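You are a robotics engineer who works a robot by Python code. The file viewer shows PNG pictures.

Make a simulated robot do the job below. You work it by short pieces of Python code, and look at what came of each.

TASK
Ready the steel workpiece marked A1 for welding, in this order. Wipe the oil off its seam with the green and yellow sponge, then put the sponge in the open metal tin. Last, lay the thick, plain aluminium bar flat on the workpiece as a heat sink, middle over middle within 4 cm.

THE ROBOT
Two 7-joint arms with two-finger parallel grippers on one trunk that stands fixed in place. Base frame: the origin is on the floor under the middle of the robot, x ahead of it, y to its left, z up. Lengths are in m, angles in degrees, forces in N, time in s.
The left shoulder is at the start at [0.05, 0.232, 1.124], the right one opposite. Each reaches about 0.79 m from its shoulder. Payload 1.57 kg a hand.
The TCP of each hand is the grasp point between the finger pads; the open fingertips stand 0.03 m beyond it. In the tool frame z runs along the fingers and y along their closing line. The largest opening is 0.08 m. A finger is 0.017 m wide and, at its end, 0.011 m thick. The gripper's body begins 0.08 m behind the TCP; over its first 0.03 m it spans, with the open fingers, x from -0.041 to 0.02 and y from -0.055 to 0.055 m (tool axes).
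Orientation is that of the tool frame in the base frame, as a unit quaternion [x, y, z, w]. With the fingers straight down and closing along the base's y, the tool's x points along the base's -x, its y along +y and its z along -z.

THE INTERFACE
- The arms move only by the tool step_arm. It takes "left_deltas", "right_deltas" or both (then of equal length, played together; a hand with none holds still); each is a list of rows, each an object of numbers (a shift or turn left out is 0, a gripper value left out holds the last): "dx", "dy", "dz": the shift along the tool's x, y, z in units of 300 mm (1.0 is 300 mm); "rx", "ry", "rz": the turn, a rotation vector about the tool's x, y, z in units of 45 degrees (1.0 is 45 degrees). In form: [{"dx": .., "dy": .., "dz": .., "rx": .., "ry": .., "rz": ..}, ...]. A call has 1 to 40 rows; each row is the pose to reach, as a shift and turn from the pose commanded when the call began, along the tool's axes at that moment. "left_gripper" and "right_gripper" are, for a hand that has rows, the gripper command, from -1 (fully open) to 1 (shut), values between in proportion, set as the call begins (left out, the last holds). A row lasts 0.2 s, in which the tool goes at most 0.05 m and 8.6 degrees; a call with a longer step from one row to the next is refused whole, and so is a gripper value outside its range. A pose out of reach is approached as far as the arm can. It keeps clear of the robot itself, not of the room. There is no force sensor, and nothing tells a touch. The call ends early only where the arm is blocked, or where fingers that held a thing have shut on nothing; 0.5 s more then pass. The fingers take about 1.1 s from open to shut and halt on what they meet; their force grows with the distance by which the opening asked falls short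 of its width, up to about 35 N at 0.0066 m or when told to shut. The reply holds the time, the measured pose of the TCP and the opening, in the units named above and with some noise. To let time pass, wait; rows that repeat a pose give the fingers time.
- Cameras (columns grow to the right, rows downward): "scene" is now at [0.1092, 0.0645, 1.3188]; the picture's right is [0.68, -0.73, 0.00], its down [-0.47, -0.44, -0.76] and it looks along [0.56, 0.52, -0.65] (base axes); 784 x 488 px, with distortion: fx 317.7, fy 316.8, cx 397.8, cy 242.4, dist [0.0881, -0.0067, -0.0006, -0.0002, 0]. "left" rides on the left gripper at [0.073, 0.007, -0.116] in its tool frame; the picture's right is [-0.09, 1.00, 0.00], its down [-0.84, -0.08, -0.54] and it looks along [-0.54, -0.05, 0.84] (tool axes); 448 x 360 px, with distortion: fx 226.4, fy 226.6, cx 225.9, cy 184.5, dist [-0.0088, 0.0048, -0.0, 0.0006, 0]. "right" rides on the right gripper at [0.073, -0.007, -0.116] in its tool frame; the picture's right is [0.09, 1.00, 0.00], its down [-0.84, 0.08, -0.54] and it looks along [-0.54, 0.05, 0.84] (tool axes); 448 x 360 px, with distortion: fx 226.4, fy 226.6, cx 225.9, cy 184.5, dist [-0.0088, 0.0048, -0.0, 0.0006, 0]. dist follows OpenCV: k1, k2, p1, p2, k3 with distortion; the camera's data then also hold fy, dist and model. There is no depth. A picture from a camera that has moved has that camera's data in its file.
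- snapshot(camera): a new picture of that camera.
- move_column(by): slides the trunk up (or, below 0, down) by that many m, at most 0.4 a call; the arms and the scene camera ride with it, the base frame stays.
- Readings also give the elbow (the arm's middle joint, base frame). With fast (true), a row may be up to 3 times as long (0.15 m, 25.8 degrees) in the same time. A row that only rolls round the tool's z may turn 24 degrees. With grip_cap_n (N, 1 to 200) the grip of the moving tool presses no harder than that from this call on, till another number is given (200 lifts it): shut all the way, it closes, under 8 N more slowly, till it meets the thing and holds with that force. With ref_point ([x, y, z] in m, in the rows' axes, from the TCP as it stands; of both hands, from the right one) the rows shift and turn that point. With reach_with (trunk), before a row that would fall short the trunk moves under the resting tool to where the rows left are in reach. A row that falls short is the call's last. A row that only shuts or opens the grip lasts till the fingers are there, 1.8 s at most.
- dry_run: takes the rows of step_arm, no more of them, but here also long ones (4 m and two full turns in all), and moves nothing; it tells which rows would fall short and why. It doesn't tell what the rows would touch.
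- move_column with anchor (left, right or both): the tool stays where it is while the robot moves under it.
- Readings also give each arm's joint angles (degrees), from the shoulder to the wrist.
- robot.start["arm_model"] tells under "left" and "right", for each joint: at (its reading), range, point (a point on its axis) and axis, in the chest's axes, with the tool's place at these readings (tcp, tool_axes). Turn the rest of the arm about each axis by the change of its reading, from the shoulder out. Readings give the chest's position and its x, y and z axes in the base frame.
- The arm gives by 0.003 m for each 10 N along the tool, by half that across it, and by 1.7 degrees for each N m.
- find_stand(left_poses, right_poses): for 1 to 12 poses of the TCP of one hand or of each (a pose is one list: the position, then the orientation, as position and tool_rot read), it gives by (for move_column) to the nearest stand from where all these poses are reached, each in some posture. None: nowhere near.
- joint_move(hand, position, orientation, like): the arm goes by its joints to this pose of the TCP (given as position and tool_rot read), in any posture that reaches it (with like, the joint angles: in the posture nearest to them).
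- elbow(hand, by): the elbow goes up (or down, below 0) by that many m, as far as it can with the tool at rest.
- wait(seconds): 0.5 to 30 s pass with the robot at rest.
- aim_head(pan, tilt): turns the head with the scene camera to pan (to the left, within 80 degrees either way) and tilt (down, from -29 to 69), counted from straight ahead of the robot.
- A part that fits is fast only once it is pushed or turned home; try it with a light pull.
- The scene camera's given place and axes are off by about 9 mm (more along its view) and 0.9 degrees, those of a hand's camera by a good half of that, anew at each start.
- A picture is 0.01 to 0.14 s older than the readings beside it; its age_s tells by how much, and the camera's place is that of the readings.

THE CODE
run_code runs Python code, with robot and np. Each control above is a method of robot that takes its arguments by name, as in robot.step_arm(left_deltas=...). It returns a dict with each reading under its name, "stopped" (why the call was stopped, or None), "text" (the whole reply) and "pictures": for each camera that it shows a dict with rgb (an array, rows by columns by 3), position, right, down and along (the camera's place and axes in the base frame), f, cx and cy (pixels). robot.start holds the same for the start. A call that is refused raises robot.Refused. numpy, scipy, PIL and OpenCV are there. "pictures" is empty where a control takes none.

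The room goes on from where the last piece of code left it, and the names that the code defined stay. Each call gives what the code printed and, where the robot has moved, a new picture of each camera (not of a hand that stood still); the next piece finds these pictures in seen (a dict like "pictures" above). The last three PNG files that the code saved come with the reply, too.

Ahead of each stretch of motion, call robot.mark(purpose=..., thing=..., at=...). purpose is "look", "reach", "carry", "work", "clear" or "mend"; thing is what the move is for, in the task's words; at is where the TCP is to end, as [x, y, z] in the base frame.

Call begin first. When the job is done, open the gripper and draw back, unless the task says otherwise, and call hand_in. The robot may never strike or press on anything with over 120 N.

Request:
begin()

```text
The code runs in /workdir/runs/start0.
clock: 0.0
left_position: [0.3228, 0.4829, 1.1492]
left_tool_rot: [0.001, 1.0, 0.0, 0.0]
left_width: 0.08
left_joint angles: [114.2, -6.2, 70.1, 89.7, 64.3, 110.8, 87.3]
left_elbow: [0.3181, 0.2211, 1.252]
right_position: [0.4085, 0.0496, 1.1156]
right_tool_rot: [0.002, 1.0, 0.001, 0.0]
right_width: 0.0798
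right_joint angles: [112.0, -0.9, -79.2, 69.9, -72.1, 106.6, -104.4]
right_elbow: [0.321, -0.2066, 1.2346]
trunk travel left (down, up): [-0.292, 0.15]
chest position: [0.0016, 0.0006, 1.1241]
chest axes: [[1.0, -0.0002, 0.0], [0.0002, 1.0, 0.0], [0.0, 0.0, 1.0]]
head pan, tilt: [43.0, 40.2]
at 0 s; pictures: scene, right, left
```

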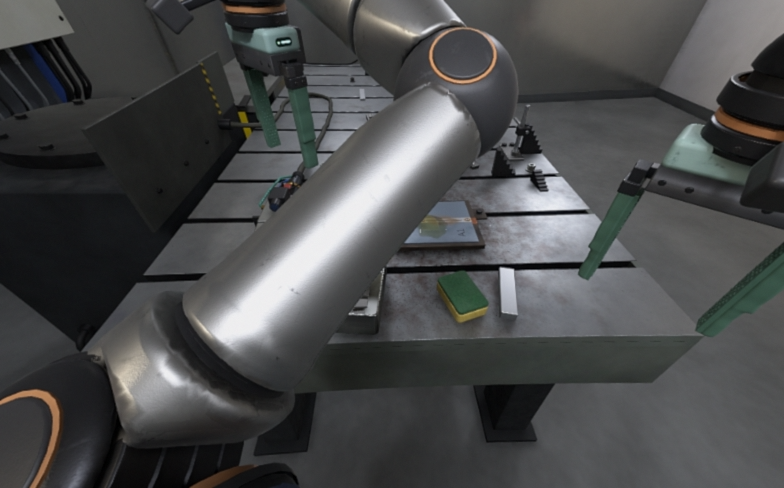

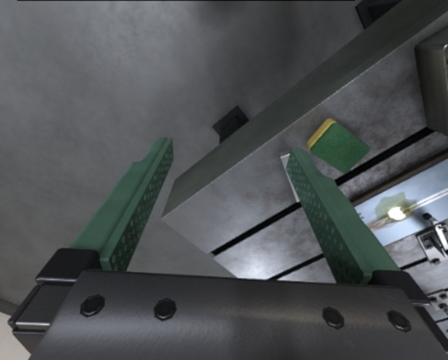

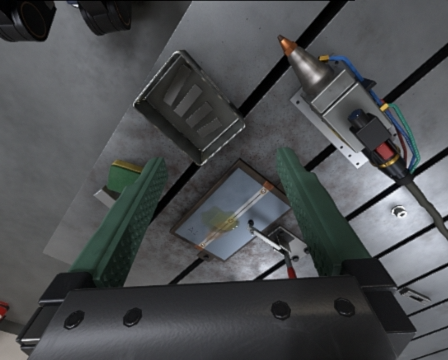

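```python
import cv2, json
from PIL import Image
from scipy.spatial.transform import Rotation as R
s=robot.start
for k,v in s.items():
    if k=='pictures':
        for c,p in v.items():
            print(c,{a:(b if a!='rgb' else b.shape) for a,b in p.items()})
    else: print(k,v)
def save(p,name,sc=2,box=None):
    im=p['rgb'] if isinstance(p,dict) else p
    if box: im=im[box[1]:box[3],box[0]:box[2]]
    Image.fromarray(cv2.resize(im,None,fx=sc,fy=sc,interpolation=cv2.INTER_CUBIC)).save(name)
P0=s['pictures']
save(P0['scene'],'s.png',2);save(P0['left'],'l.png',3);save(P0['right'],'r.png',3)
```

```text
stopped None
text clock: 0.0
left_position: [0.3228, 0.4829, 1.1492]
left_tool_rot: [0.001, 1.0, 0.0, 0.0]
left_width: 0.08
left_joint angles: [114.2, -6.2, 70.1, 89.7, 64.3, 110.8, 87.3]
left_elbow: [0.3181, 0.2211, 1.252]
right_position: [0.4085, 0.0496, 1.1156]
right_tool_rot: [0.002, 1.0, 0.001, 0.0]
right_width: 0.0798
right_joint angles: [112.0, -0.9, -79.2, 69.9, -72.1, 106.6, -104.4]
right_elbow: [0.321, -0.2066, 1.2346]
trunk travel left (down, up): [-0.292, 0.15]
chest position: [0.0016, 0.0006, 1.1241]
chest axes: [[1.0, -0.0002, 0.0], [0.0002, 1.0, 0.0], [0.0, 0.0, 1.0]]
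head pan, tilt: [43.0, 40.2]
clock 0.0
left_position [0.3228, 0.4829, 1.1492]
left_tool_rot [0.001, 1.0, 0.0, 0.0]
left_width 0.08
left_joint angles [114.2, -6.2, 70.1, 89.7, 64.3, 110.8, 87.3]
left_elbow [0.3181, 0.2211, 1.252]
right_position [0.4085, 0.0496, 1.1156]
right_tool_rot [0.002, 1.0, 0.001, 0.0]
right_width 0.0798
right_joint angles [112.0, -0.9, -79.2, 69.9, -72.1, 106.6, -104.4]
right_elbow [0.321, -0.2066, 1.2346]
trunk travel left (down, up) [-0.292, 0.15]
chest position [0.0016, 0.0006, 1.1241]
chest axes [[1.0, -0.0002, 0.0], [0.0002, 1.0, 0.0], [0.0, 0.0, 1.0]]
head pan, tilt [43.0, 40.2]
scene {'position': array([0.1092, 0.0645, 1.3188]), 'right': array([ 0.6815, -0.7318,  0.    ]), 'down': array([-0.4724, -0.4399, -0.7638]), 'along': array([ 0.559 ,  0.5205, -0.6455]), 'f': 317.7, 'cx': 397.8, 'cy': 242.4, 'fy': 316.8, 'dist': array([ 0.0881, -0.0067, -0.0006, -0.0002,  0.    ]), 'model': 'radial', 'age_s': 0.035, 'rgb': (488, 784, 3)}
right {'position': array([0.3341, 0.0429, 1.233 ]), 'right': array([-0.0911,  0.9958,  0.0012]), 'down': array([0.8377, 0.0759, 0.5408]), 'along': array([ 0.5384,  0.0503, -0.8412]), 'f': 226.4, 'cx': 225.9, 'cy': 184.5, 'fy': 226.6, 'dist': array([-0.0088,  0.0048, -0.    ,  0.0006,  0.    ]), 'model': 'radial', 'age_s': 0.024, 'rgb': (360, 448, 3)}
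left {'position': array([0.2487, 0.4906, 1.2664]), 'right': array([ 9.270e-02,  9.957e-01, -7.000e-04]), 'down': array([ 0.8352, -0.0775,  0.5443]), 'along': array([ 0.542 , -0.051 , -0.8389]), 'f': 226.4, 'cx': 225.9, 'cy': 184.5, 'fy': 226.6, 'dist': array([-0.0088,  0.0048, -0.    ,  0.0006,  0.    ]), 'model': 'radial', 'age_s': 0.016, 'rgb': (360, 448, 3)}
arm_model {'left': {'at': [114.18, -6.2, 70.05, 89.71, 64.31, 110.75, 87.32], 'range': [[-66.0, 170.0], [-23.0, 147.0], [-147.0, 147.0], [2.0, 144.0], [-164.0, 164.0], [-115.0, 115.0], [-172.0, 172.0]], 'point': [[0.05, 0.1677, 0.0], [0.05, 0.2321, 0.0], [0.1301, 0.2225, 0.036], [0.3161, 0.219, 0.127], [0.3304, 0.3019, 0.1675], [0.3222, 0.4829, 0.2362], [0.3222, 0.4829, 0.1812]], 'axis': [[0.0, -1.0, 0.0], [-0.4096, 0.0, 0.9122], [-0.9069, 0.108, -0.4072], [-0.4187, -0.3391, 0.8424], [0.0425, -0.934, -0.3548], [-0.999, -0.0454, -0.0001], [-0.0001, -0.0005, 1.0]], 'slides': [False, False, False, False, False, False, False], 'tcp': [0.3222, 0.483, 0.0262], 'tool_axes': [[-1.0, 0.0013, -0.0001], [0.0013, 1.0, 0.0005], [0.0001, 0.0005, -1.0]]}, 'right': {'at': [112.02, -0.87, -79.16, 69.93, -72.13, 106.62, -104.4], 'range': [[-66.0, 170.0], [-23.0, 147.0], [-147.0, 147.0], [2.0, 144.0], [-164.0, 164.0], [-115.0, 115.0], [-172.0, 172.0]], 'point': [[0.05, -0.1677, 0.0], [0.05, -0.2321, 0.0], [0.1319, -0.2308, 0.0331], [0.3213, -0.208, 0.1138], [0.3611, -0.1298, 0.1458], [0.4074, 0.0499, 0.2015], [0.4074, 0.05, 0.1465]], 'axis': [[0.0, -1.0, 0.0], [0.3749, 0.0, -0.9271], [0.927, 0.0151, 0.3748], [-0.3655, -0.188, 0.9116], [0.2389, 0.9276, 0.2871], [-0.9684, 0.2494, -0.0002], [0.0004, 0.0011, -1.0]], 'slides': [False, False, False, False, False, False, False], 'tcp': [0.4075, 0.0502, -0.0085], 'tool_axes': [[-1.0, 0.0007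, -0.0004], [0.0007, 1.0, 0.0011], [0.0004, 0.0011, -1.0]]}}
at 0 s; pictures: s.png, l.png, r.png
```

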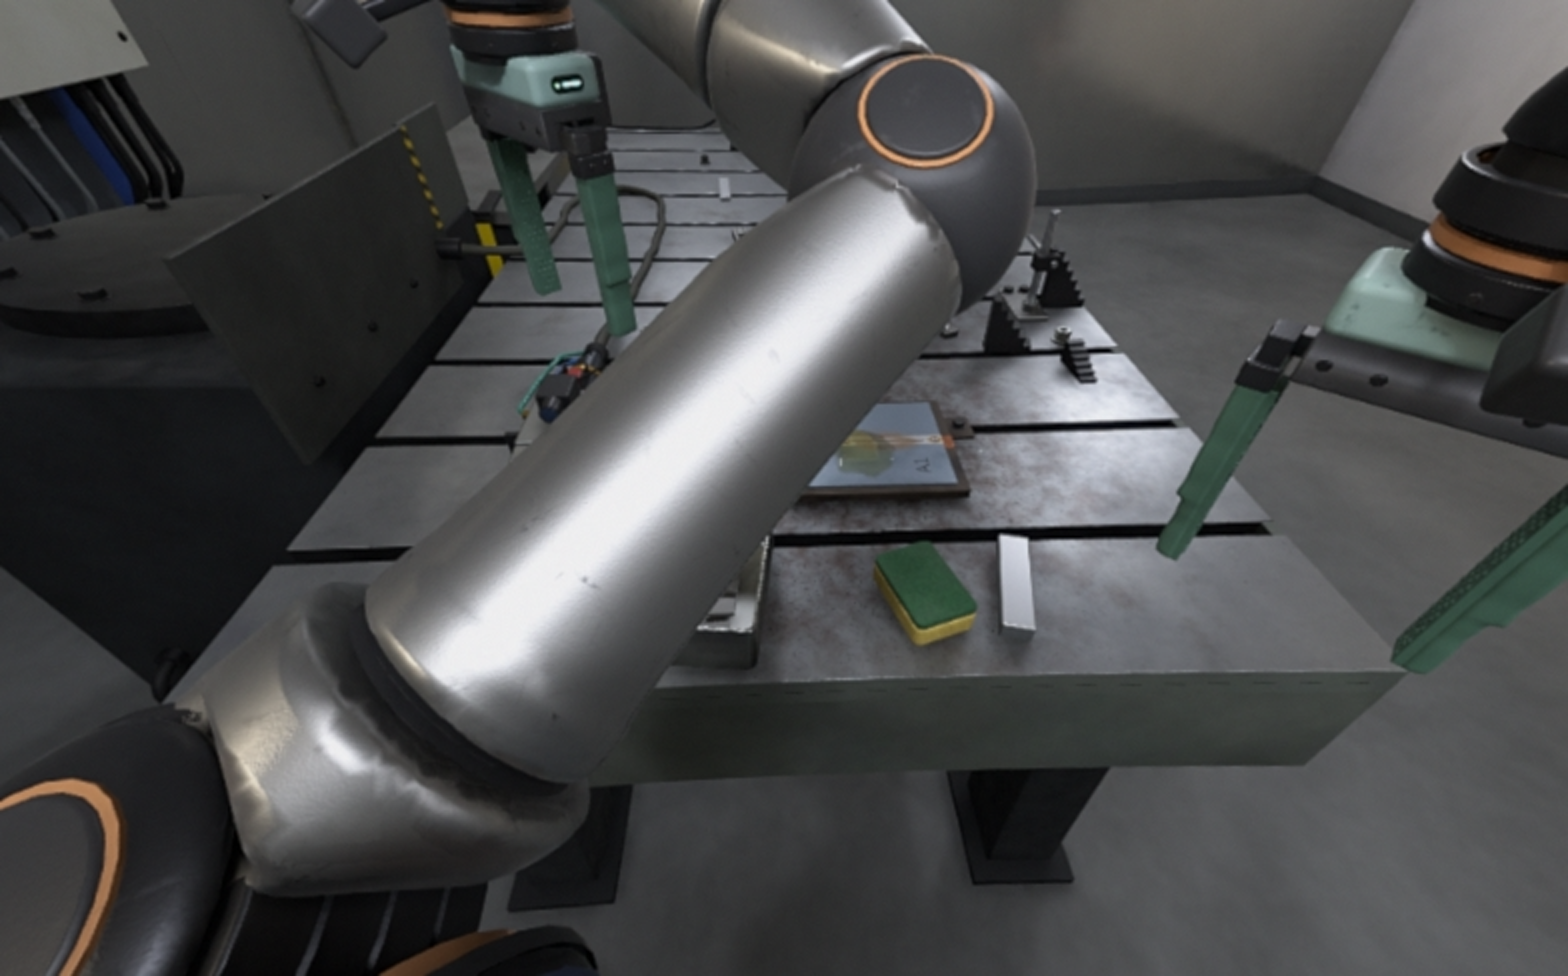

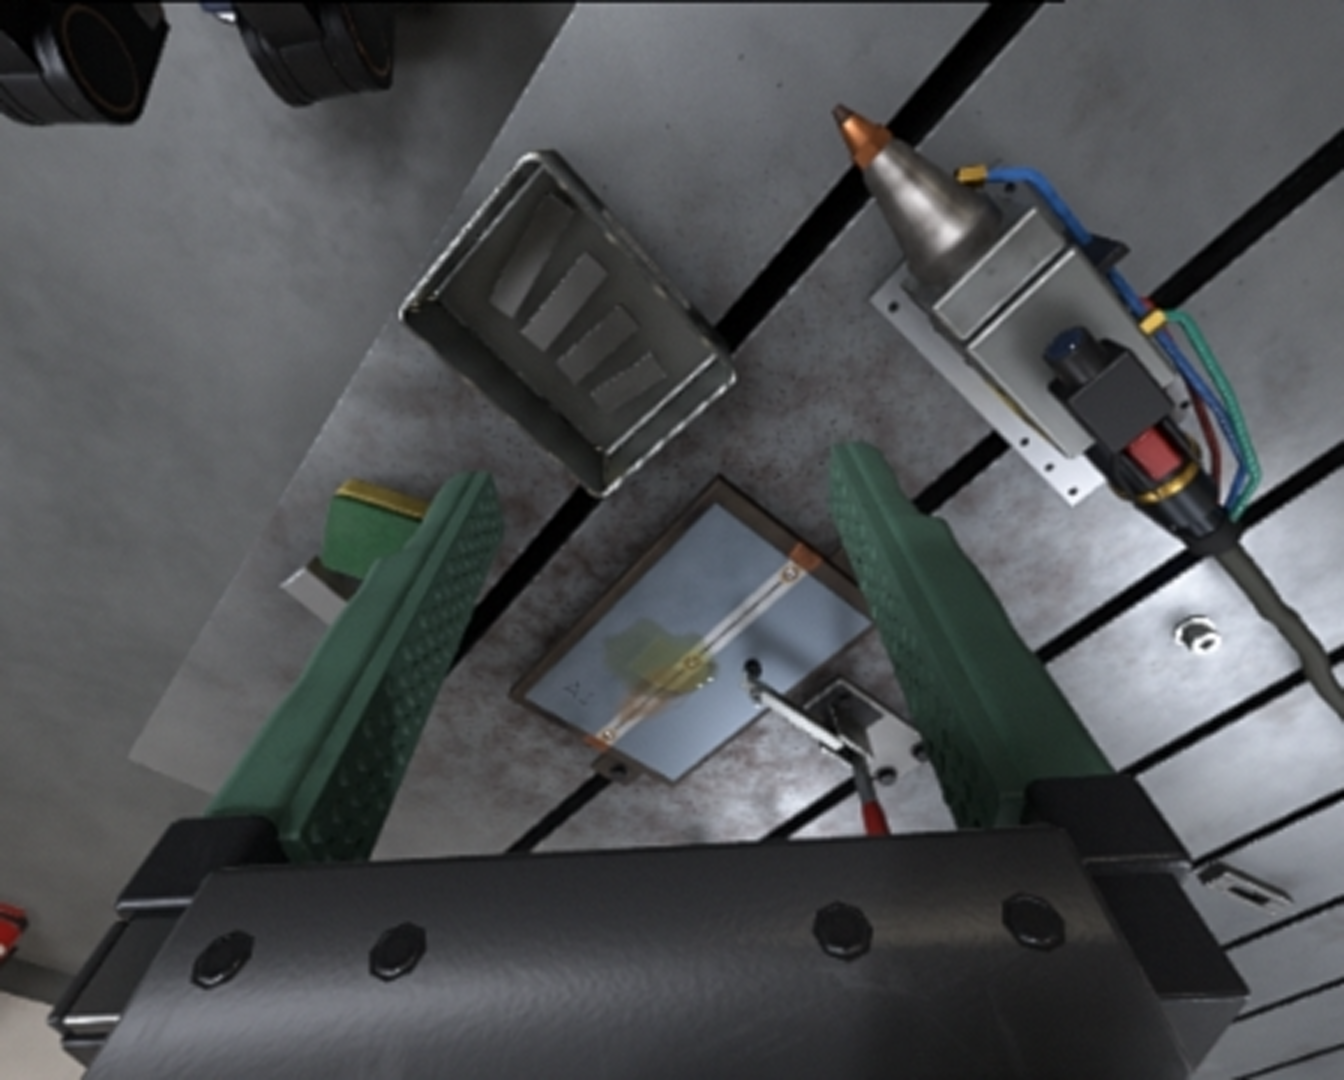

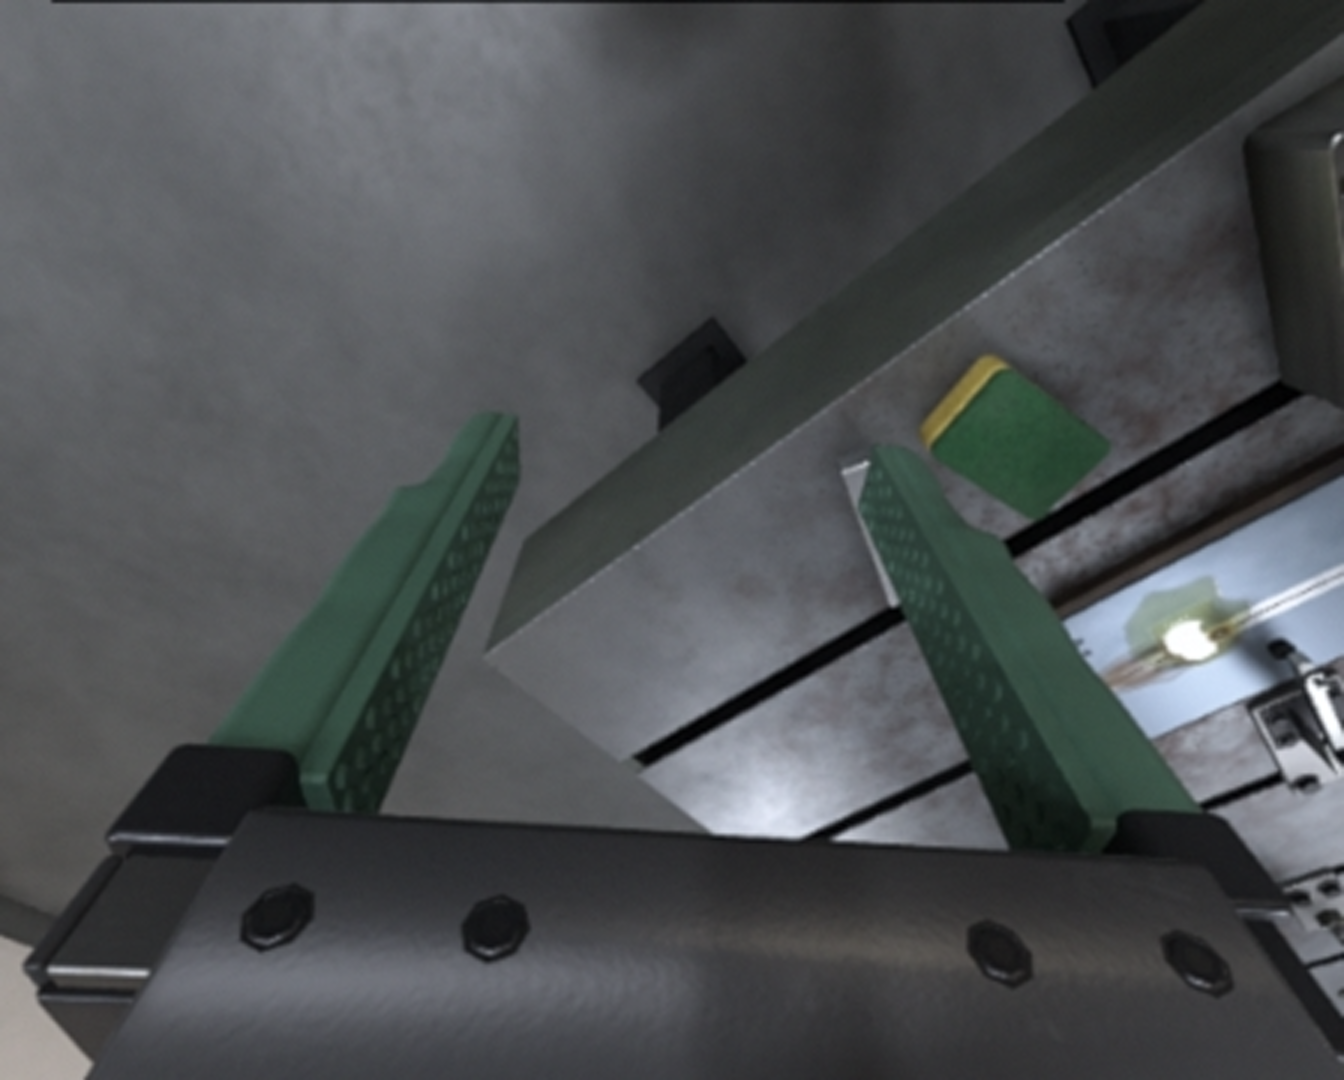

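```python
def K(p): return np.array([[p['f'],0,p['cx']],[0,p.get('fy',p['f']),p['cy']],[0,0,1]])
def Rc(p): return np.array([p['right'],p['down'],p['along']]).T
def ray(p,uv):
    n=cv2.undistortPoints(np.array([[uv]],float),K(p),np.array(p['dist'],float))[0,0]
    d=Rc(p)@np.array([n[0],n[1],1]); return np.array(p['position'],float),d/np.linalg.norm(d)
def onz(p,uv,z):
    o,d=ray(p,uv); return o+d*(z-o[2])/d[2]
def proj(p,X):
    X=np.atleast_2d(np.array(X,float)); c=(X-p['position'])@Rc(p)
    return cv2.projectPoints(c,np.zeros(3),np.zeros(3),K(p),np.array(p['dist'],float))[0][:,0]
def tri(*obs):
    A=np.zeros((3,3));b=np.zeros(3);rs=[]
    for p,uv in obs:
        o,d=ray(p,uv);M=np.eye(3)-np.outer(d,d);A+=M;b+=M@o;rs.append((o,M))
    X=np.linalg.solve(A,b)
    return X,[round(float(np.linalg.norm(M@(X-o))),4) for o,M in rs]
def zoom(p,name,box,sc=6,step=10,gain=1.0,pts=None):
    im=p['rgb'][box[1]:box[3],box[0]:box[2]]
    im=np.clip(im.astype(float)*gain,0,255).astype(np.uint8)
    im=cv2.resize(im,None,fx=sc,fy=sc,interpolation=cv2.INTER_CUBIC).copy()
    for x in range((box[0]//step+1)*step,box[2],step):
        X=int((x-box[0]+.5)*sc); cv2.line(im,(X,0),(X,10),(255,255,0),1); cv2.putText(im,str(x),(X-12,22),0,0.38,(255,255,0),1)
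        for y in range((box[1]//step+1)*step,box[3],step):
            cv2.circle(im,(X,int((y-box[1]+.5)*sc)),1,(255,255,0),-1)
    for y in range((box[1]//step+1)*step,box[3],step):
        Y=int((y-box[1]+.5)*sc); cv2.line(im,(0,Y),(10,Y),(255,255,0),1); cv2.putText(im,str(y),(12,Y+4),0,0.38,(255,255,0),1)
    if pts is not None:
        for u,v in proj(p,pts): cv2.circle(im,(int((u-box[0]+.5)*sc),int((v-box[1]+.5)*sc)),3,(255,0,0),-1)
    Image.fromarray(im).save(name)
np.set_printoptions(precision=4,suppress=True)
zoom(P0['scene'],'s.png',(320,180,540,345),6,gain=1.3)
zoom(P0['left'],'l.png',(80,130,320,290),6,gain=1.3)
zoom(P0['right'],'r.png',(270,100,448,270),6,gain=1.3)
```

```text
at 0 s; pictures: s.png, l.png, r.png
```

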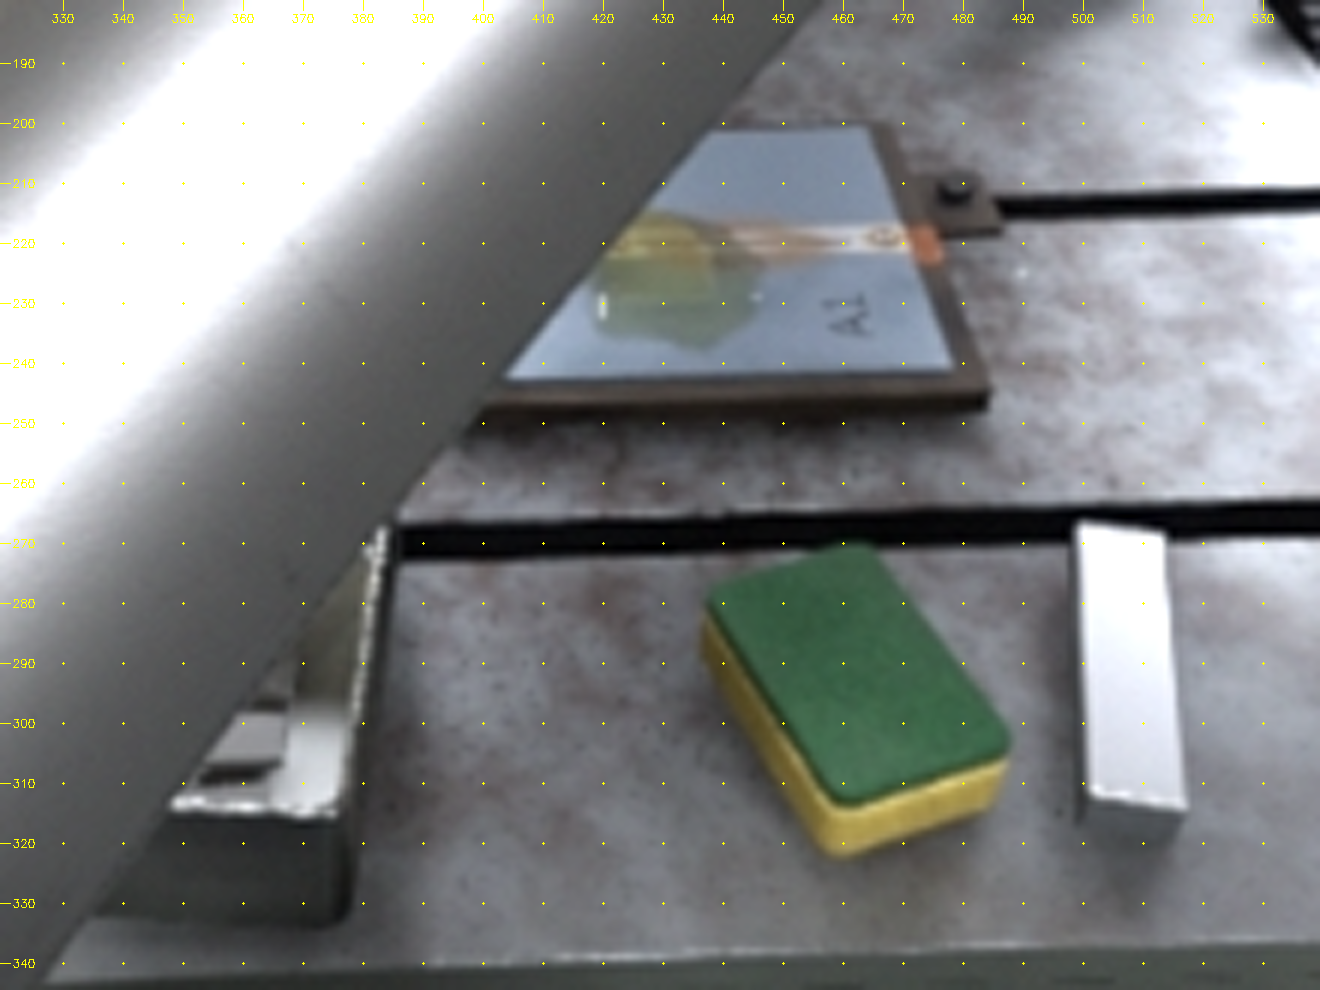

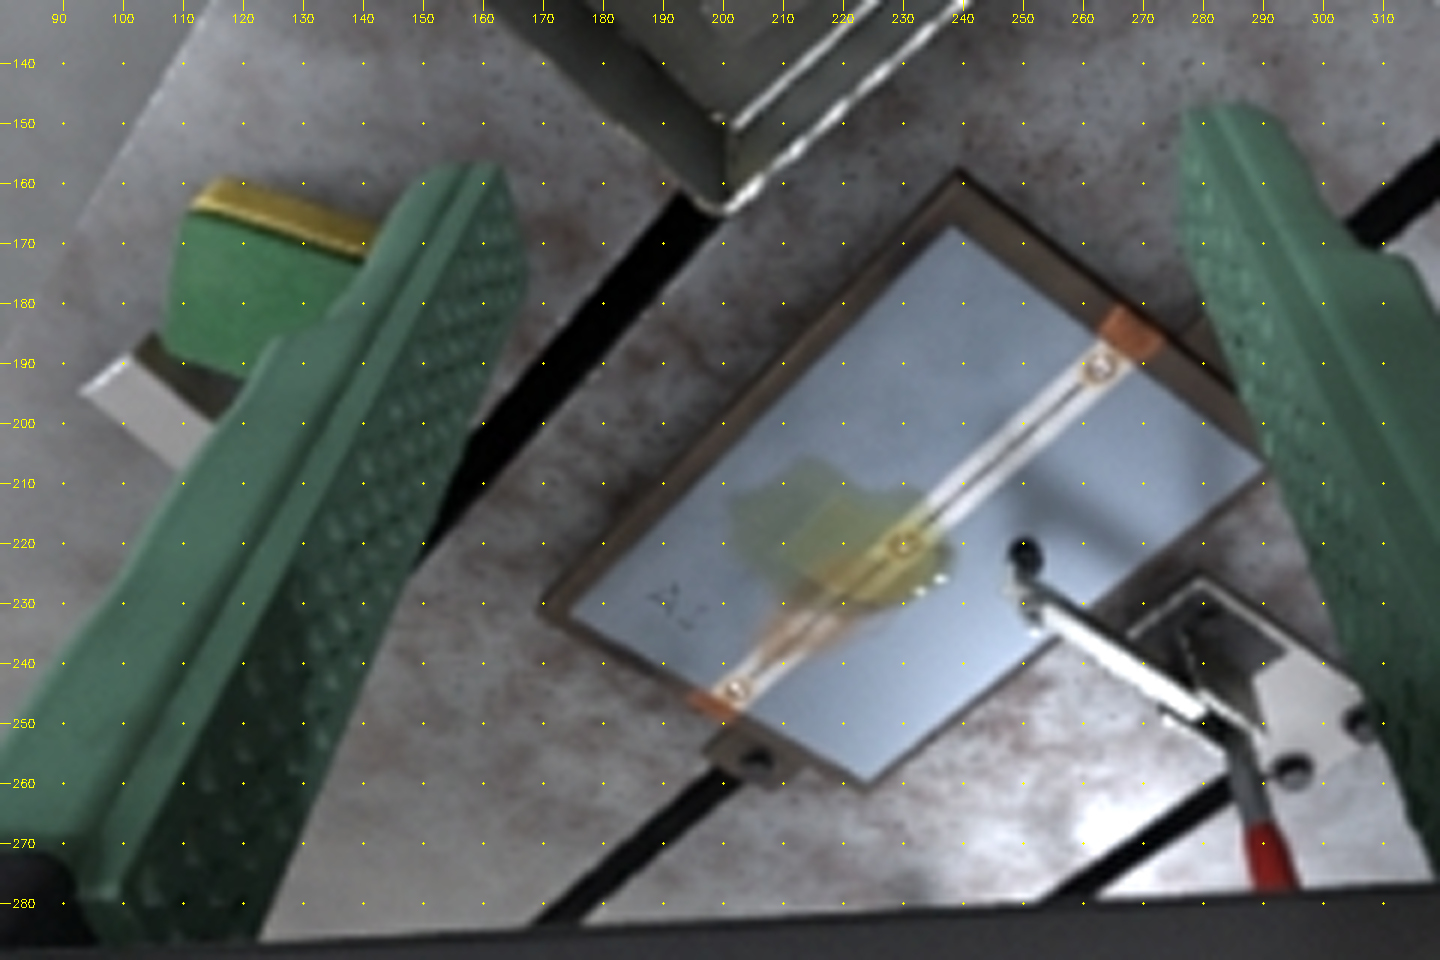

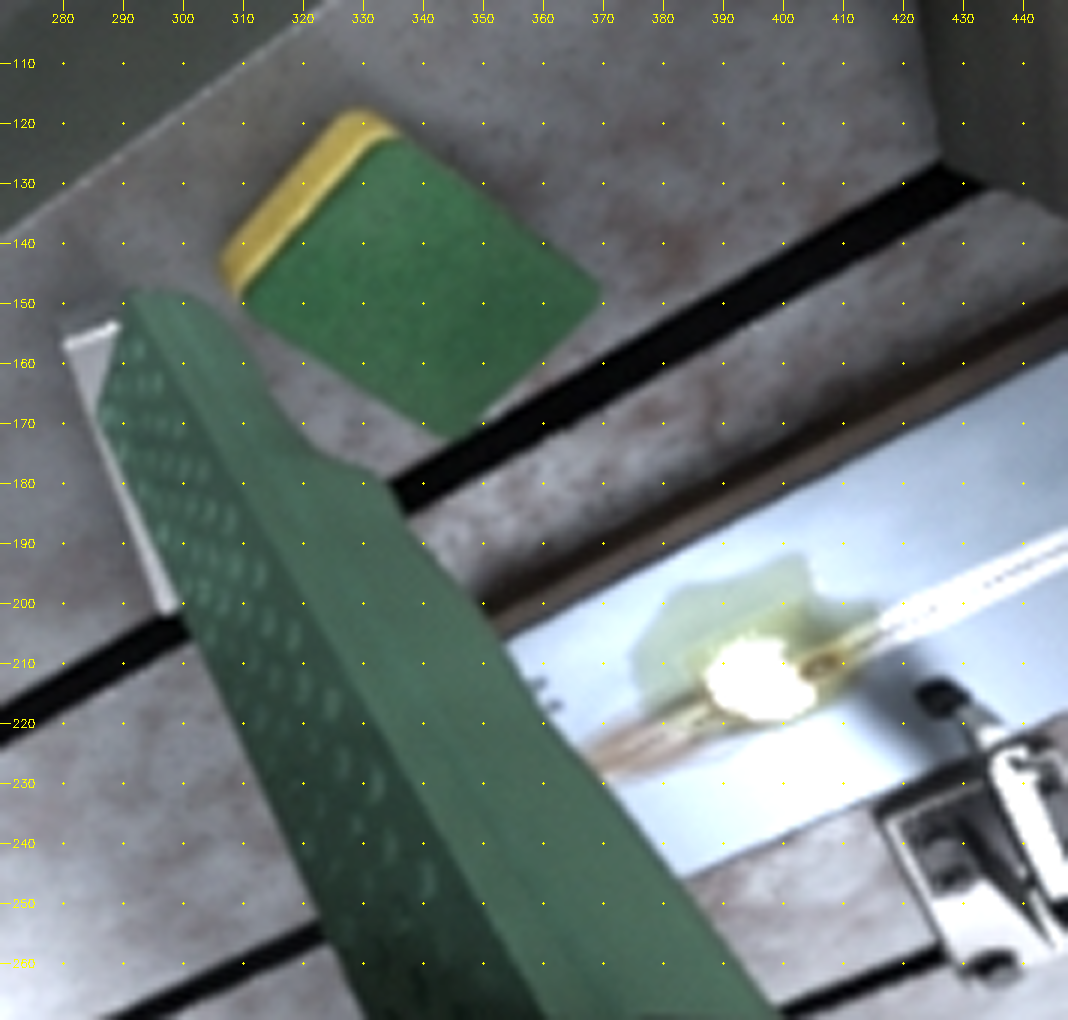

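```python
S,L,Rr=P0['scene'],P0['left'],P0['right']
print('plate near right',tri((S,(478,241)),(L,(174.3,231.5))))
print('plate far right',tri((S,(464,200.8)),(L,(223.7,260))))
print('tack right',tri((S,(467,219)),(L,(202,245))))
print('tack mid',tri((Rr,(406.3,210.2)),(L,(230,220.3))))
print('clamp foot',tri((Rr,(426,215.5)),(L,(250.3,221.8))))
print('base nr',tri((S,(484.5,244)),(L,(169.3,231.5))))
print('bar near right top',tri((S,(517.3,314.3)),(L,(92.8,194.8)),(Rr,(280,156.7))))
print('bar near left top',tri((S,(501.3,312.3)),(L,(101.3,188.5))))
print('bar far right top',tri((S,(513.5,268.3)),(Rr,(296.5,202))))
print('sponge near left top',tri((S,(459.5,314)),(L,(110.5,164.5)),(Rr,(334,122))))
print('sponge near right top',tri((S,(488.5,304)),(L,(106,188)),(Rr,(309.5,150))))
print('sponge far left top',tri((S,(436.5,278)),(Rr,(370.5,148.5))))
print('sponge far right top',tri((S,(464,269)),(Rr,(345,173.5))))
print('table corner',tri((S,(702,335.5)),(L,(130/3,756/3)),(Rr,(486/3,655/3))))
print('tin near right',tri((S,(377,315.5)),(L,(402/3,316/3))))
print('oil tip',tri((Rr,(402.5,192)),(L,(214,205.5)),(S,(419,235))))
```

```text
plate near right (array([0.6567, 0.3175, 0.8392]), [0.0005, 0.0005])
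plate far right (array([0.7728, 0.4353, 0.8448]), [0.001, 0.001])
tack right (array([0.7087, 0.3828, 0.8432]), [0.0007, 0.0007])
tack mid (array([0.6147, 0.4653, 0.8515]), [0.0048, 0.0048])
clamp foot (array([0.623 , 0.514 , 0.8535]), [0.0042, 0.0042])
base nr (array([0.6605, 0.3025, 0.8354]), [0.0005, 0.0005])
bar near right top (array([0.5159, 0.158 , 0.8464]), [0.0062, 0.004, 0.0066])
bar near left top (array([0.5118, 0.1772, 0.8349]), [0.0001, 0.0001])
bar far right top (array([0.5882, 0.2041, 0.8781]), [0.0017, 0.0017])
sponge near left top (array([0.4403, 0.2313, 0.8544]), [0.0072, 0.0045, 0.0072])
sponge near right top (array([0.4924, 0.2038, 0.8585]), [0.0063, 0.0047, 0.0067])
sponge far left top (array([0.4643, 0.2963, 0.8808]), [0.0028, 0.0028])
sponge far right top (array([0.5113, 0.2674, 0.889 ]), [0.0019, 0.0019])
table corner (array([ 0.7076, -0.0785,  0.827 ]), [0.0036, 0.0051, 0.0053])
tin near right (array([0.3324, 0.3228, 0.8651]), [0.0012, 0.0012])
oil tip (array([0.5704, 0.4305, 0.8482]), [0.0048, 0.0038, 0.0042])
at 0 s; pictures: none, as the robot has not moved
```

```python
def snap(cam,n=6):
    ps=[robot.snapshot(camera=cam)['pictures'][cam] for _ in range(n)]
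    p=dict(ps[-1]); p['rgb']=np.mean([q['rgb'].astype(float) for q in ps],0).round().astype(np.uint8)
    for k in ('position','right','down','along'): p[k]=np.mean([q[k] for q in ps],0)
    return p
S0,L0,R0=snap('scene',4),snap('left',4),snap('right',4)
for a,b in ((S0,S),(L0,L),(R0,Rr)): print(a['position']-b['position'],a['along']-b['along'])
zoom(S0,'s.png',(230,50,450,220),6,gain=1.5)
zoom(L0,'l.png',(120,40,260,180),8,gain=1.8)
def ortho(p,z,xr,yr,res=0.0005,gain=1.3,name=None,grid=0.05):
    xs=np.arange(xr[1],xr[0],-res); ys=np.arange(yr[1],yr[0],-res)
    Y,X=np.meshgrid(ys,xs)
    uv=proj(p,np.stack([X.ravel(),Y.ravel(),np.full(X.size,z)],1)).reshape(*X.shape,2).astype(np.float32)
    im=cv2.remap(p['rgb'],uv[...,0],uv[...,1],cv2.INTER_CUBIC)
    im=np.clip(im*float(gain),0,255).astype(np.uint8)
    for x in np.arange(np.ceil(xr[0]/grid)*grid,xr[1],grid):
        r=int((xr[1]-x)/res); cv2.putText(im,'x%.2f'%x,(2,r),0,.45,(255,255,0),1)
        for y in np.arange(np.ceil(yr[0]/grid)*grid,yr[1],grid):
            c=int((yr[1]-y)/res); cv2.circle(im,(c,r),2,(255,255,0),-1); cv2.putText(im,'y%.2f'%y,(c-20,12),0,.45,(255,255,0),1)
    if name: Image.fromarray(im).save(name)
    return im
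ortho(L0,0.842,(0.2,0.9),(0.1,0.8),0.0006,name='o.png');
```

```text
[0. 0. 0.] [0. 0. 0.]
[0. 0. 0.] [0. 0. 0.]
[0. 0. 0.] [0. 0. 0.]
at 0 s; pictures: s.png, l.png, o.png
```

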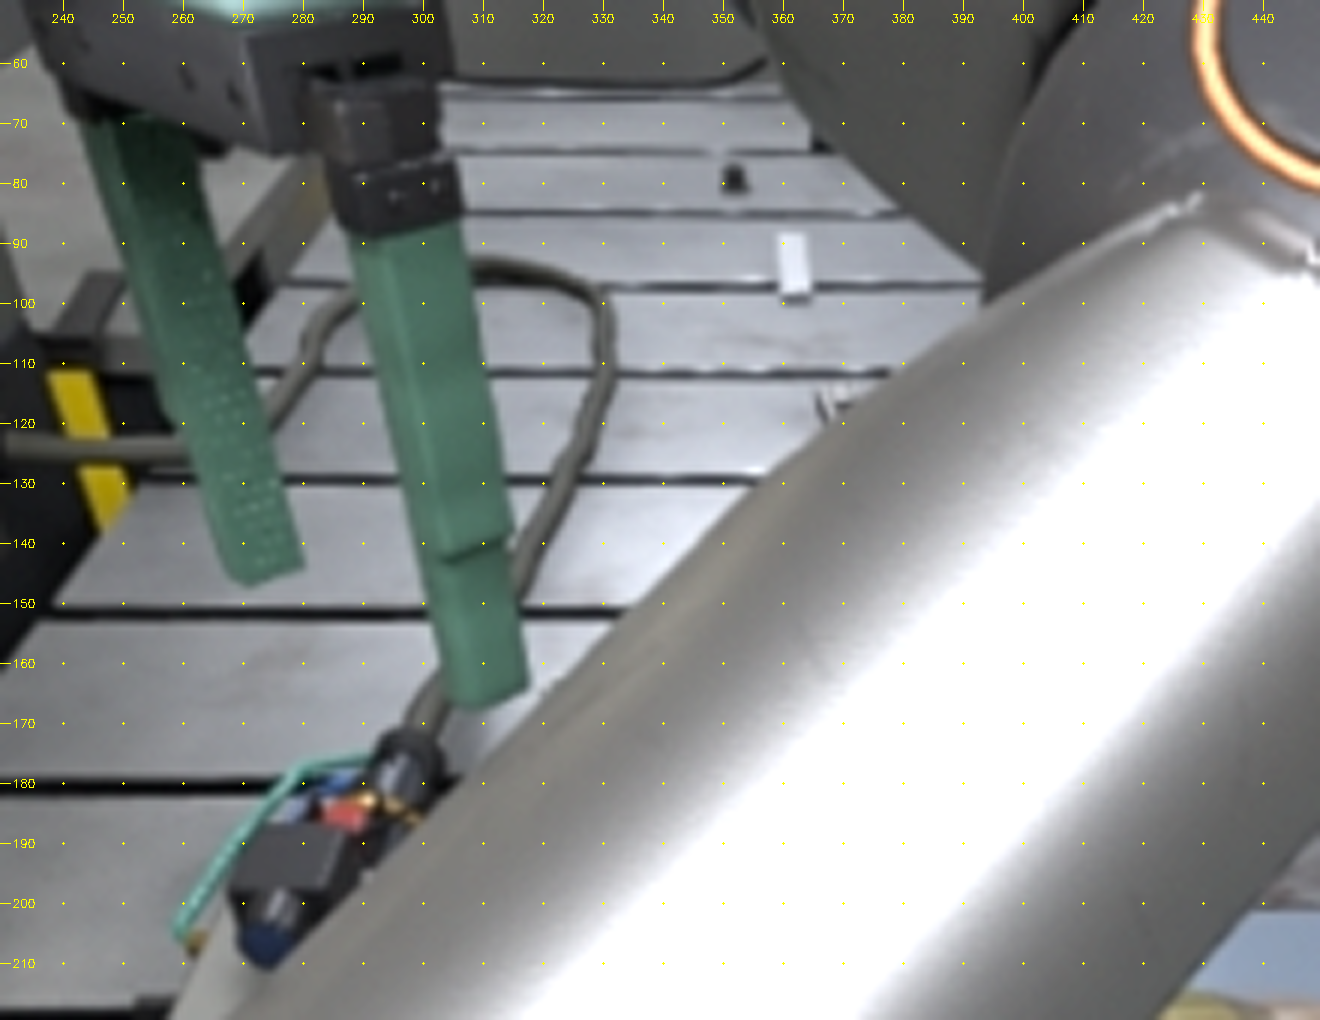

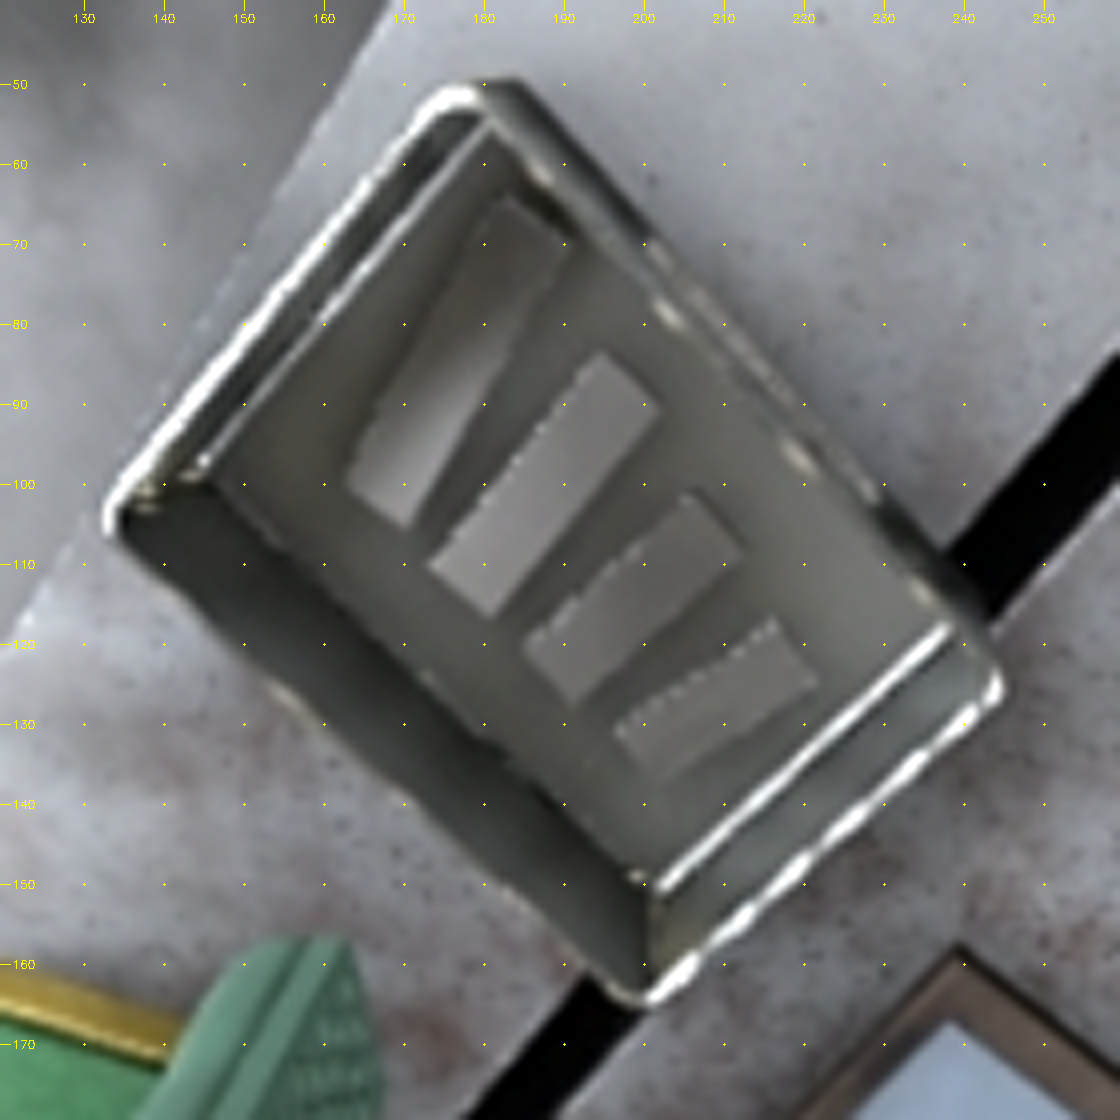

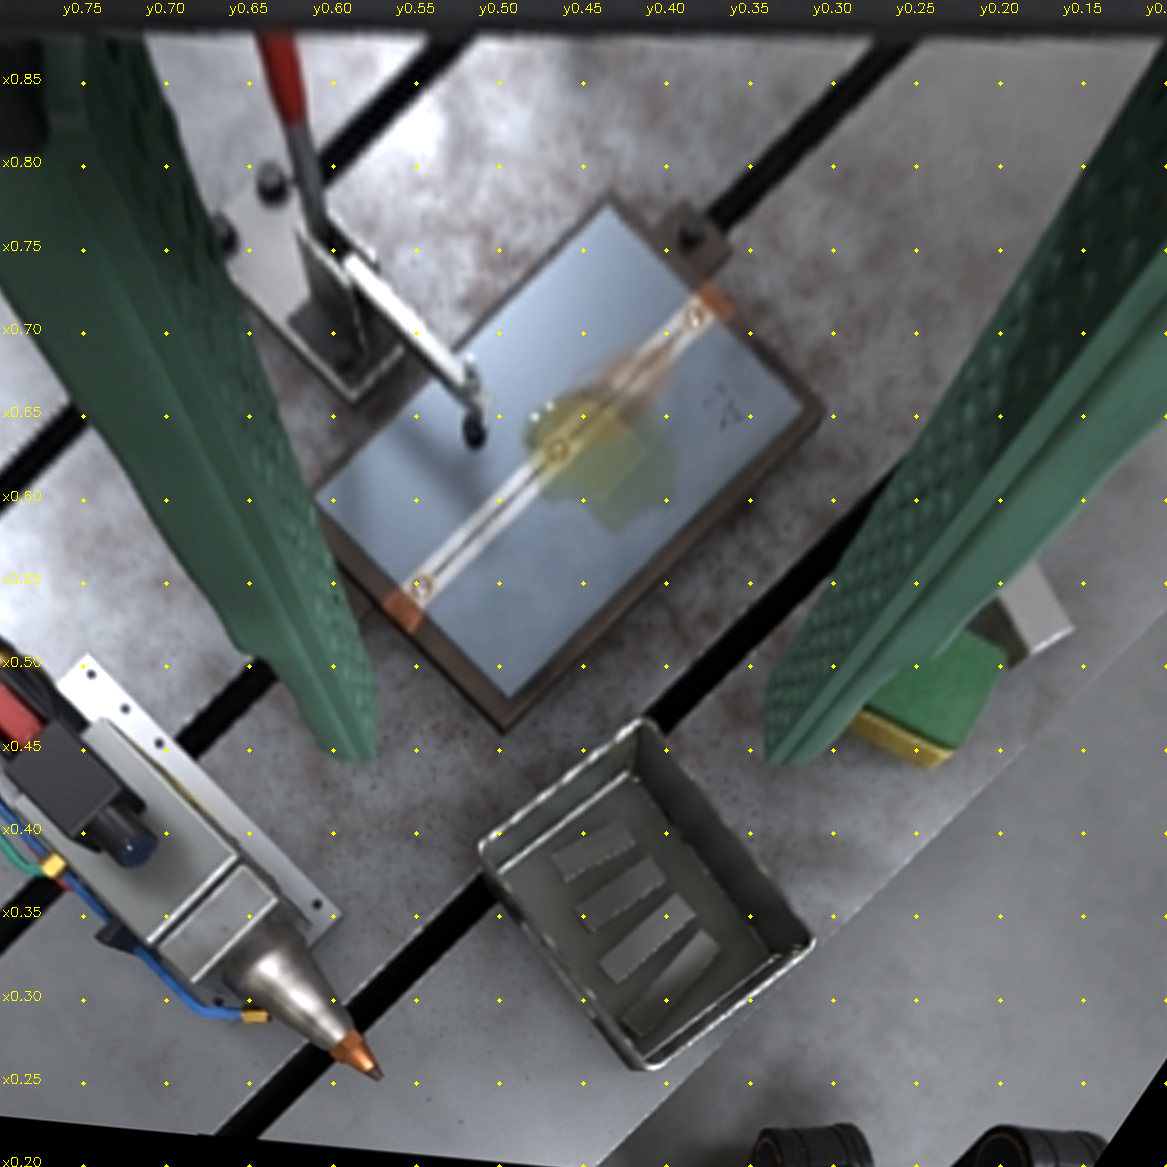

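```python
from scipy.optimize import least_squares
def fix(p,e):
    q=dict(p); M=Rc(p); u,_,vt=np.linalg.svd(M); M=u@vt
    q['position']=np.array(p['position'])+M@e[:3]; M2=M@R.from_rotvec(e[3:]).as_matrix()
    q['right'],q['down'],q['along']=M2.T; return q
def fproj(p,X):
    c=(np.atleast_2d(X)-p['position'])@Rc(p); x=c[:,0]/c[:,2];y=c[:,1]/c[:,2];k1,k2,p1,p2,k3=p['dist'];r=x*x+y*y
    a=1+k1*r+k2*r*r
    return np.stack([p['f']*(x*a+2*p1*x*y+p2*(r+2*x*x))+p['cx'],p['fy']*(y*a+p1*(r+2*y*y)+2*p2*x*y)+p['cy']],1)
V={'S0':('scene',S0),'L0':('left',L0),'R0':('right',R0)}
# name: (zgroup, sigma px, {view:uv})
LM={'pnr':('plate',.5,{'S0':(478,241),'L0':(174.3,231.5)}),
'pfr':('plate',.5,{'S0':(464,200.8),'L0':(223.7,260)}),
'tr':('plate',.5,{'S0':(467,219),'L0':(202,245)}),
'tm':('plate',.5,{'R0':(406.3,210.2),'L0':(230,220.3)}),
'tl':('plate',.5,{'L0':(262.7,190.8)}),
'pnl':('plate',.5,{'L0':(238,167)}),
'pfl':('plate',.5,{'L0':(290.2,207)}),
'oiltip':('plate',.8,{'R0':(402.5,192),'L0':(214,205.5)}),
'bnr':('bar',.5,{'S0':(517.3,314.3),'L0':(92.8,194.8),'R0':(280,156.7)}),
'bnl':('bar',.5,{'S0':(501.3,312.3),'L0':(101.3,188.5)}),
'bfr':('bar',.6,{'S0':(513.5,268.3),'R0':(296.5,202)}),
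'bfl':('bar',.5,{'S0':(499,266.3)}),
'snl':('sp',1.2,{'S0':(459.5,314.5),'L0':(110.5,164),'R0':(334,121.5)}),
'snr':('sp',1.2,{'S0':(489.5,304.5),'L0':(106,188),'R0':(309,150)}),
'sfl':('sp',1.2,{'S0':(436,278),'R0':(371,148.5)}),
'sfr':('sp',1.2,{'S0':(464,268.7),'R0':(345,173.8)}),
'tc':('table',.8,{'S0':(702,335.5),'L0':(43,251.7),'R0':(161.7,218)}),
'tinnr':('tin',1,{'S0':(377,315.5),'L0':(133,104.5)}),
}
def BA(verbose=True):
    cams=['scene','left','right']; names=list(LM); gs=sorted({v[0] for v in LM.values()})
    x0=[0]*18+[0.84]*len(gs)
    for n in names:
        k,uv=next(iter(LM[n][2].items())); x0+=list(onz(V[k][1],uv,0.84)[:2])
    def f(x):
        E={c:x[6*i:6*i+6] for i,c in enumerate(cams)}; Z=dict(zip(gs,x[18:18+len(gs)]))
        W={k:fix(p,E[c]) for k,(c,p) in V.items()}; r=[]
        for c in cams:
            s=1 if c=='scene' else .55
            r+=list(E[c]/(s*np.array([.005,.005,.008,.009,.009,.009])))
        for i,n in enumerate(names):
            g,sg,ob=LM[n]; X=np.r_[x[18+len(gs)+2*i:20+len(gs)+2*i],Z[g]]
            for k,uv in ob.items(): r+=list((fproj(W[k],X)[0]-uv)/sg)
        return np.array(r)
    so=least_squares(f,np.array(x0,float),x_scale=0.01,loss='soft_l1',f_scale=2); x=so.x
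    sd=np.sqrt(np.diag(np.linalg.pinv(so.jac.T@so.jac)))
    E={c:x[6*i:6*i+6] for i,c in enumerate(cams)}; Z=dict(zip(gs,x[18:18+len(gs)]))
    Pt={n:np.r_[x[18+len(gs)+2*i:20+len(gs)+2*i],Z[LM[n][0]]] for i,n in enumerate(names)}
    if verbose:
        print('cost',so.cost,'n',len(so.fun)-len(x))
        for c in cams: print(c,E[c][:3]*1000,np.degrees(E[c][3:]))
        for i,g in enumerate(gs): print(g,round(Z[g],4),'+-',round(sd[18+i],4))
        for i,n in enumerate(names):
            print(n,Pt[n],sd[18+len(gs)+2*i:20+len(gs)+2*i],{k:tuple(float(a) for a in (fproj(fix(V[k][1],E[V[k][0]]),Pt[n])[0]-uv).round(1)) for k,uv in LM[n][2].items()})
    return E,Z,Pt
E,Z,Pt=BA()
AM=robot.start['arm_model']
def fk(q,hand='left',chest=np.array([0.0016,0.0006,1.1241])):
    m=AM[hand]; Rm=np.eye(3); t=np.zeros(3); pts=[]
    for i in range(7):
        p=np.array(m['point'][i]);a=np.array(m['axis'][i]); pts.append(Rm@p+t+chest)
        Q=R.from_rotvec(a/np.linalg.norm(a)*np.radians(q[i]-m['at'][i])).as_matrix()
        t=t+Rm@(p-Q@p); Rm=Rm@Q
    return Rm@np.array(m['tcp'])+t+chest, Rm@np.array(m['tool_axes']).T, np.array(pts)
def ori(yaw,tilt,flip=False,side=0):
    # fingers lean toward heading yaw by tilt; camera behind unless flip
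    r=R.from_euler('z',yaw,degrees=True)*R.from_euler('x',side,degrees=True)*R.from_euler('y',-tilt,degrees=True)*R.from_quat([0,1,0,0])
    return r*R.from_euler('z',180,degrees=True) if flip else r
def ik(pos,rot,q0,hand='left',chest=np.array([0.0016,0.0006,1.1241])):
    rg=np.array(AM[hand]['range']); q0=np.clip(np.array(q0,float),rg[:,0]+.1,rg[:,1]-.1)
    def f(q):
        p,M,_=fk(q,hand,chest); return np.r_[(p-pos)*1000,np.degrees((R.from_matrix(M)*rot.inv()).as_rotvec())*2,(q-q0)*.01]
    so=least_squares(f,q0,bounds=(rg[:,0],rg[:,1])); return so.x.round(1),round(float(np.linalg.norm(so.fun[:6])),1),fk(so.x,hand,chest)[2][[3,5]].round(3).tolist()
sp=np.mean([Pt[k] for k in('snl','snr','sfl','sfr')],0); d=Pt['sfl']+Pt['sfr']-Pt['snl']-Pt['snr']; w=Pt['sfl']+Pt['snl']-Pt['sfr']-Pt['snr']
print('sponge',sp,np.degrees(np.arctan2(d[1],d[0])),np.linalg.norm(d)/2,np.degrees(np.arctan2(w[1],w[0]))-90,np.linalg.norm(w)/2)
bar=np.mean([Pt[k] for k in('bnl','bnr','bfl','bfr')],0); d=Pt['bfl']+Pt['bfr']-Pt['bnl']-Pt['bnr']; w=Pt['bfl']+Pt['bnl']-Pt['bfr']-Pt['bnr']
print('bar',bar,np.degrees(np.arctan2(d[1],d[0])),np.linalg.norm(d)/2,np.linalg.norm(w)/2)
```

```text
cost 11.045251002252783 n 31
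scene [-11.4945  -5.8506   3.1508] [-0.328   0.2247  0.0672]
left [-1.0426 -1.7129  0.5207] [ 0.3584  0.0757 -0.0321]
right [-1.9073  1.6783  2.319 ] [-0.1883  0.0656  0.0741]
bar 0.8438 +- 0.0058
plate 0.8479 +- 0.0061
sp 0.8549 +- 0.0057
table 0.8274 +- 0.008
tin 0.8756 +- 0.0056
pnr [0.642  0.3216 0.8479] [0.0057 0.003 ] {'S0': (-0.2, -0.2), 'L0': (-0.3, 0.1)}
pfr [0.7606 0.4375 0.8479] [0.0073 0.0038] {'S0': (0.3, 0.3), 'L0': (0.4, -0.1)}
tr [0.6962 0.3858 0.8479] [0.0064 0.0034] {'S0': (0.2, 0.3), 'L0': (0.3, -0.0)}
tm [0.6167 0.4655 0.8479] [0.0054 0.0038] {'R0': (0.1, 0.2), 'L0': (-0.1, -0.1)}
tl [0.5374 0.5454 0.8479] [0.0047 0.0044] {'L0': (0.0, 0.0)}
pnl [0.4726 0.4944 0.8479] [0.004  0.0037] {'L0': (0.0, 0.0)}
pfl [0.5892 0.6092 0.8479] [0.0053 0.0052] {'L0': (0.0, 0.0)}
oiltip [0.5698 0.4318 0.8479] [0.005  0.0036] {'R0': (0.2, -0.2), 'L0': (-0.2, 0.5)}
bnr [0.5157 0.1611 0.8438] [0.0042 0.0028] {'S0': (-0.0, 0.2), 'L0': (0.5, -0.1), 'R0': (-0.2, 0.0)}
bnl [0.5009 0.1847 0.8438] [0.0041 0.0029] {'S0': (-0.2, -0.4), 'L0': (-0.5, 0.0)}
bfr [0.6188 0.2211 0.8438] [0.0053 0.003 ] {'S0': (0.0, 0.3), 'R0': (0.2, 0.2)}
bfl [0.6045 0.2462 0.8438] [0.0053 0.0031] {'S0': (-0.0, -0.0)}
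snl [0.4378 0.2342 0.8549] [0.0037 0.003 ] {'S0': (-0.4, -1.0), 'L0': (-0.9, -0.0), 'R0': (-0.1, -0.1)}
snr [0.4927 0.2061 0.8549] [0.0042 0.003 ] {'S0': (-0.2, -0.3), 'L0': (0.4, -0.5), 'R0': (-0.7, -0.0)}
sfl [0.4792 0.3176 0.8549] [0.0043 0.0037] {'S0': (-0.1, -0.5), 'R0': (-0.3, -0.3)}
sfr [0.5362 0.291  0.8549] [0.0049 0.0036] {'S0': (-0.7, 0.4), 'R0': (-0.4, 0.5)}
tc [ 0.7033 -0.0747  0.8274] [0.0079 0.0053] {'S0': (0.5, -0.3), 'L0': (0.1, -0.4), 'R0': (0.5, -0.4)}
tinnr [0.3243 0.3266 0.8756] [0.0032 0.0031] {'S0': (-0.3, 0.2), 'L0': (-0.1, 0.4)}
sponge [0.4865 0.2622 0.8549] 63.21398734548419 0.0942263096209535 63.95879422550007 0.06232701929848394
bar [0.56   0.2033 0.8438] 30.449542259095857 0.11992031869163122 0.028412399462998835
at 0 s; pictures: none, as the robot has not moved
```

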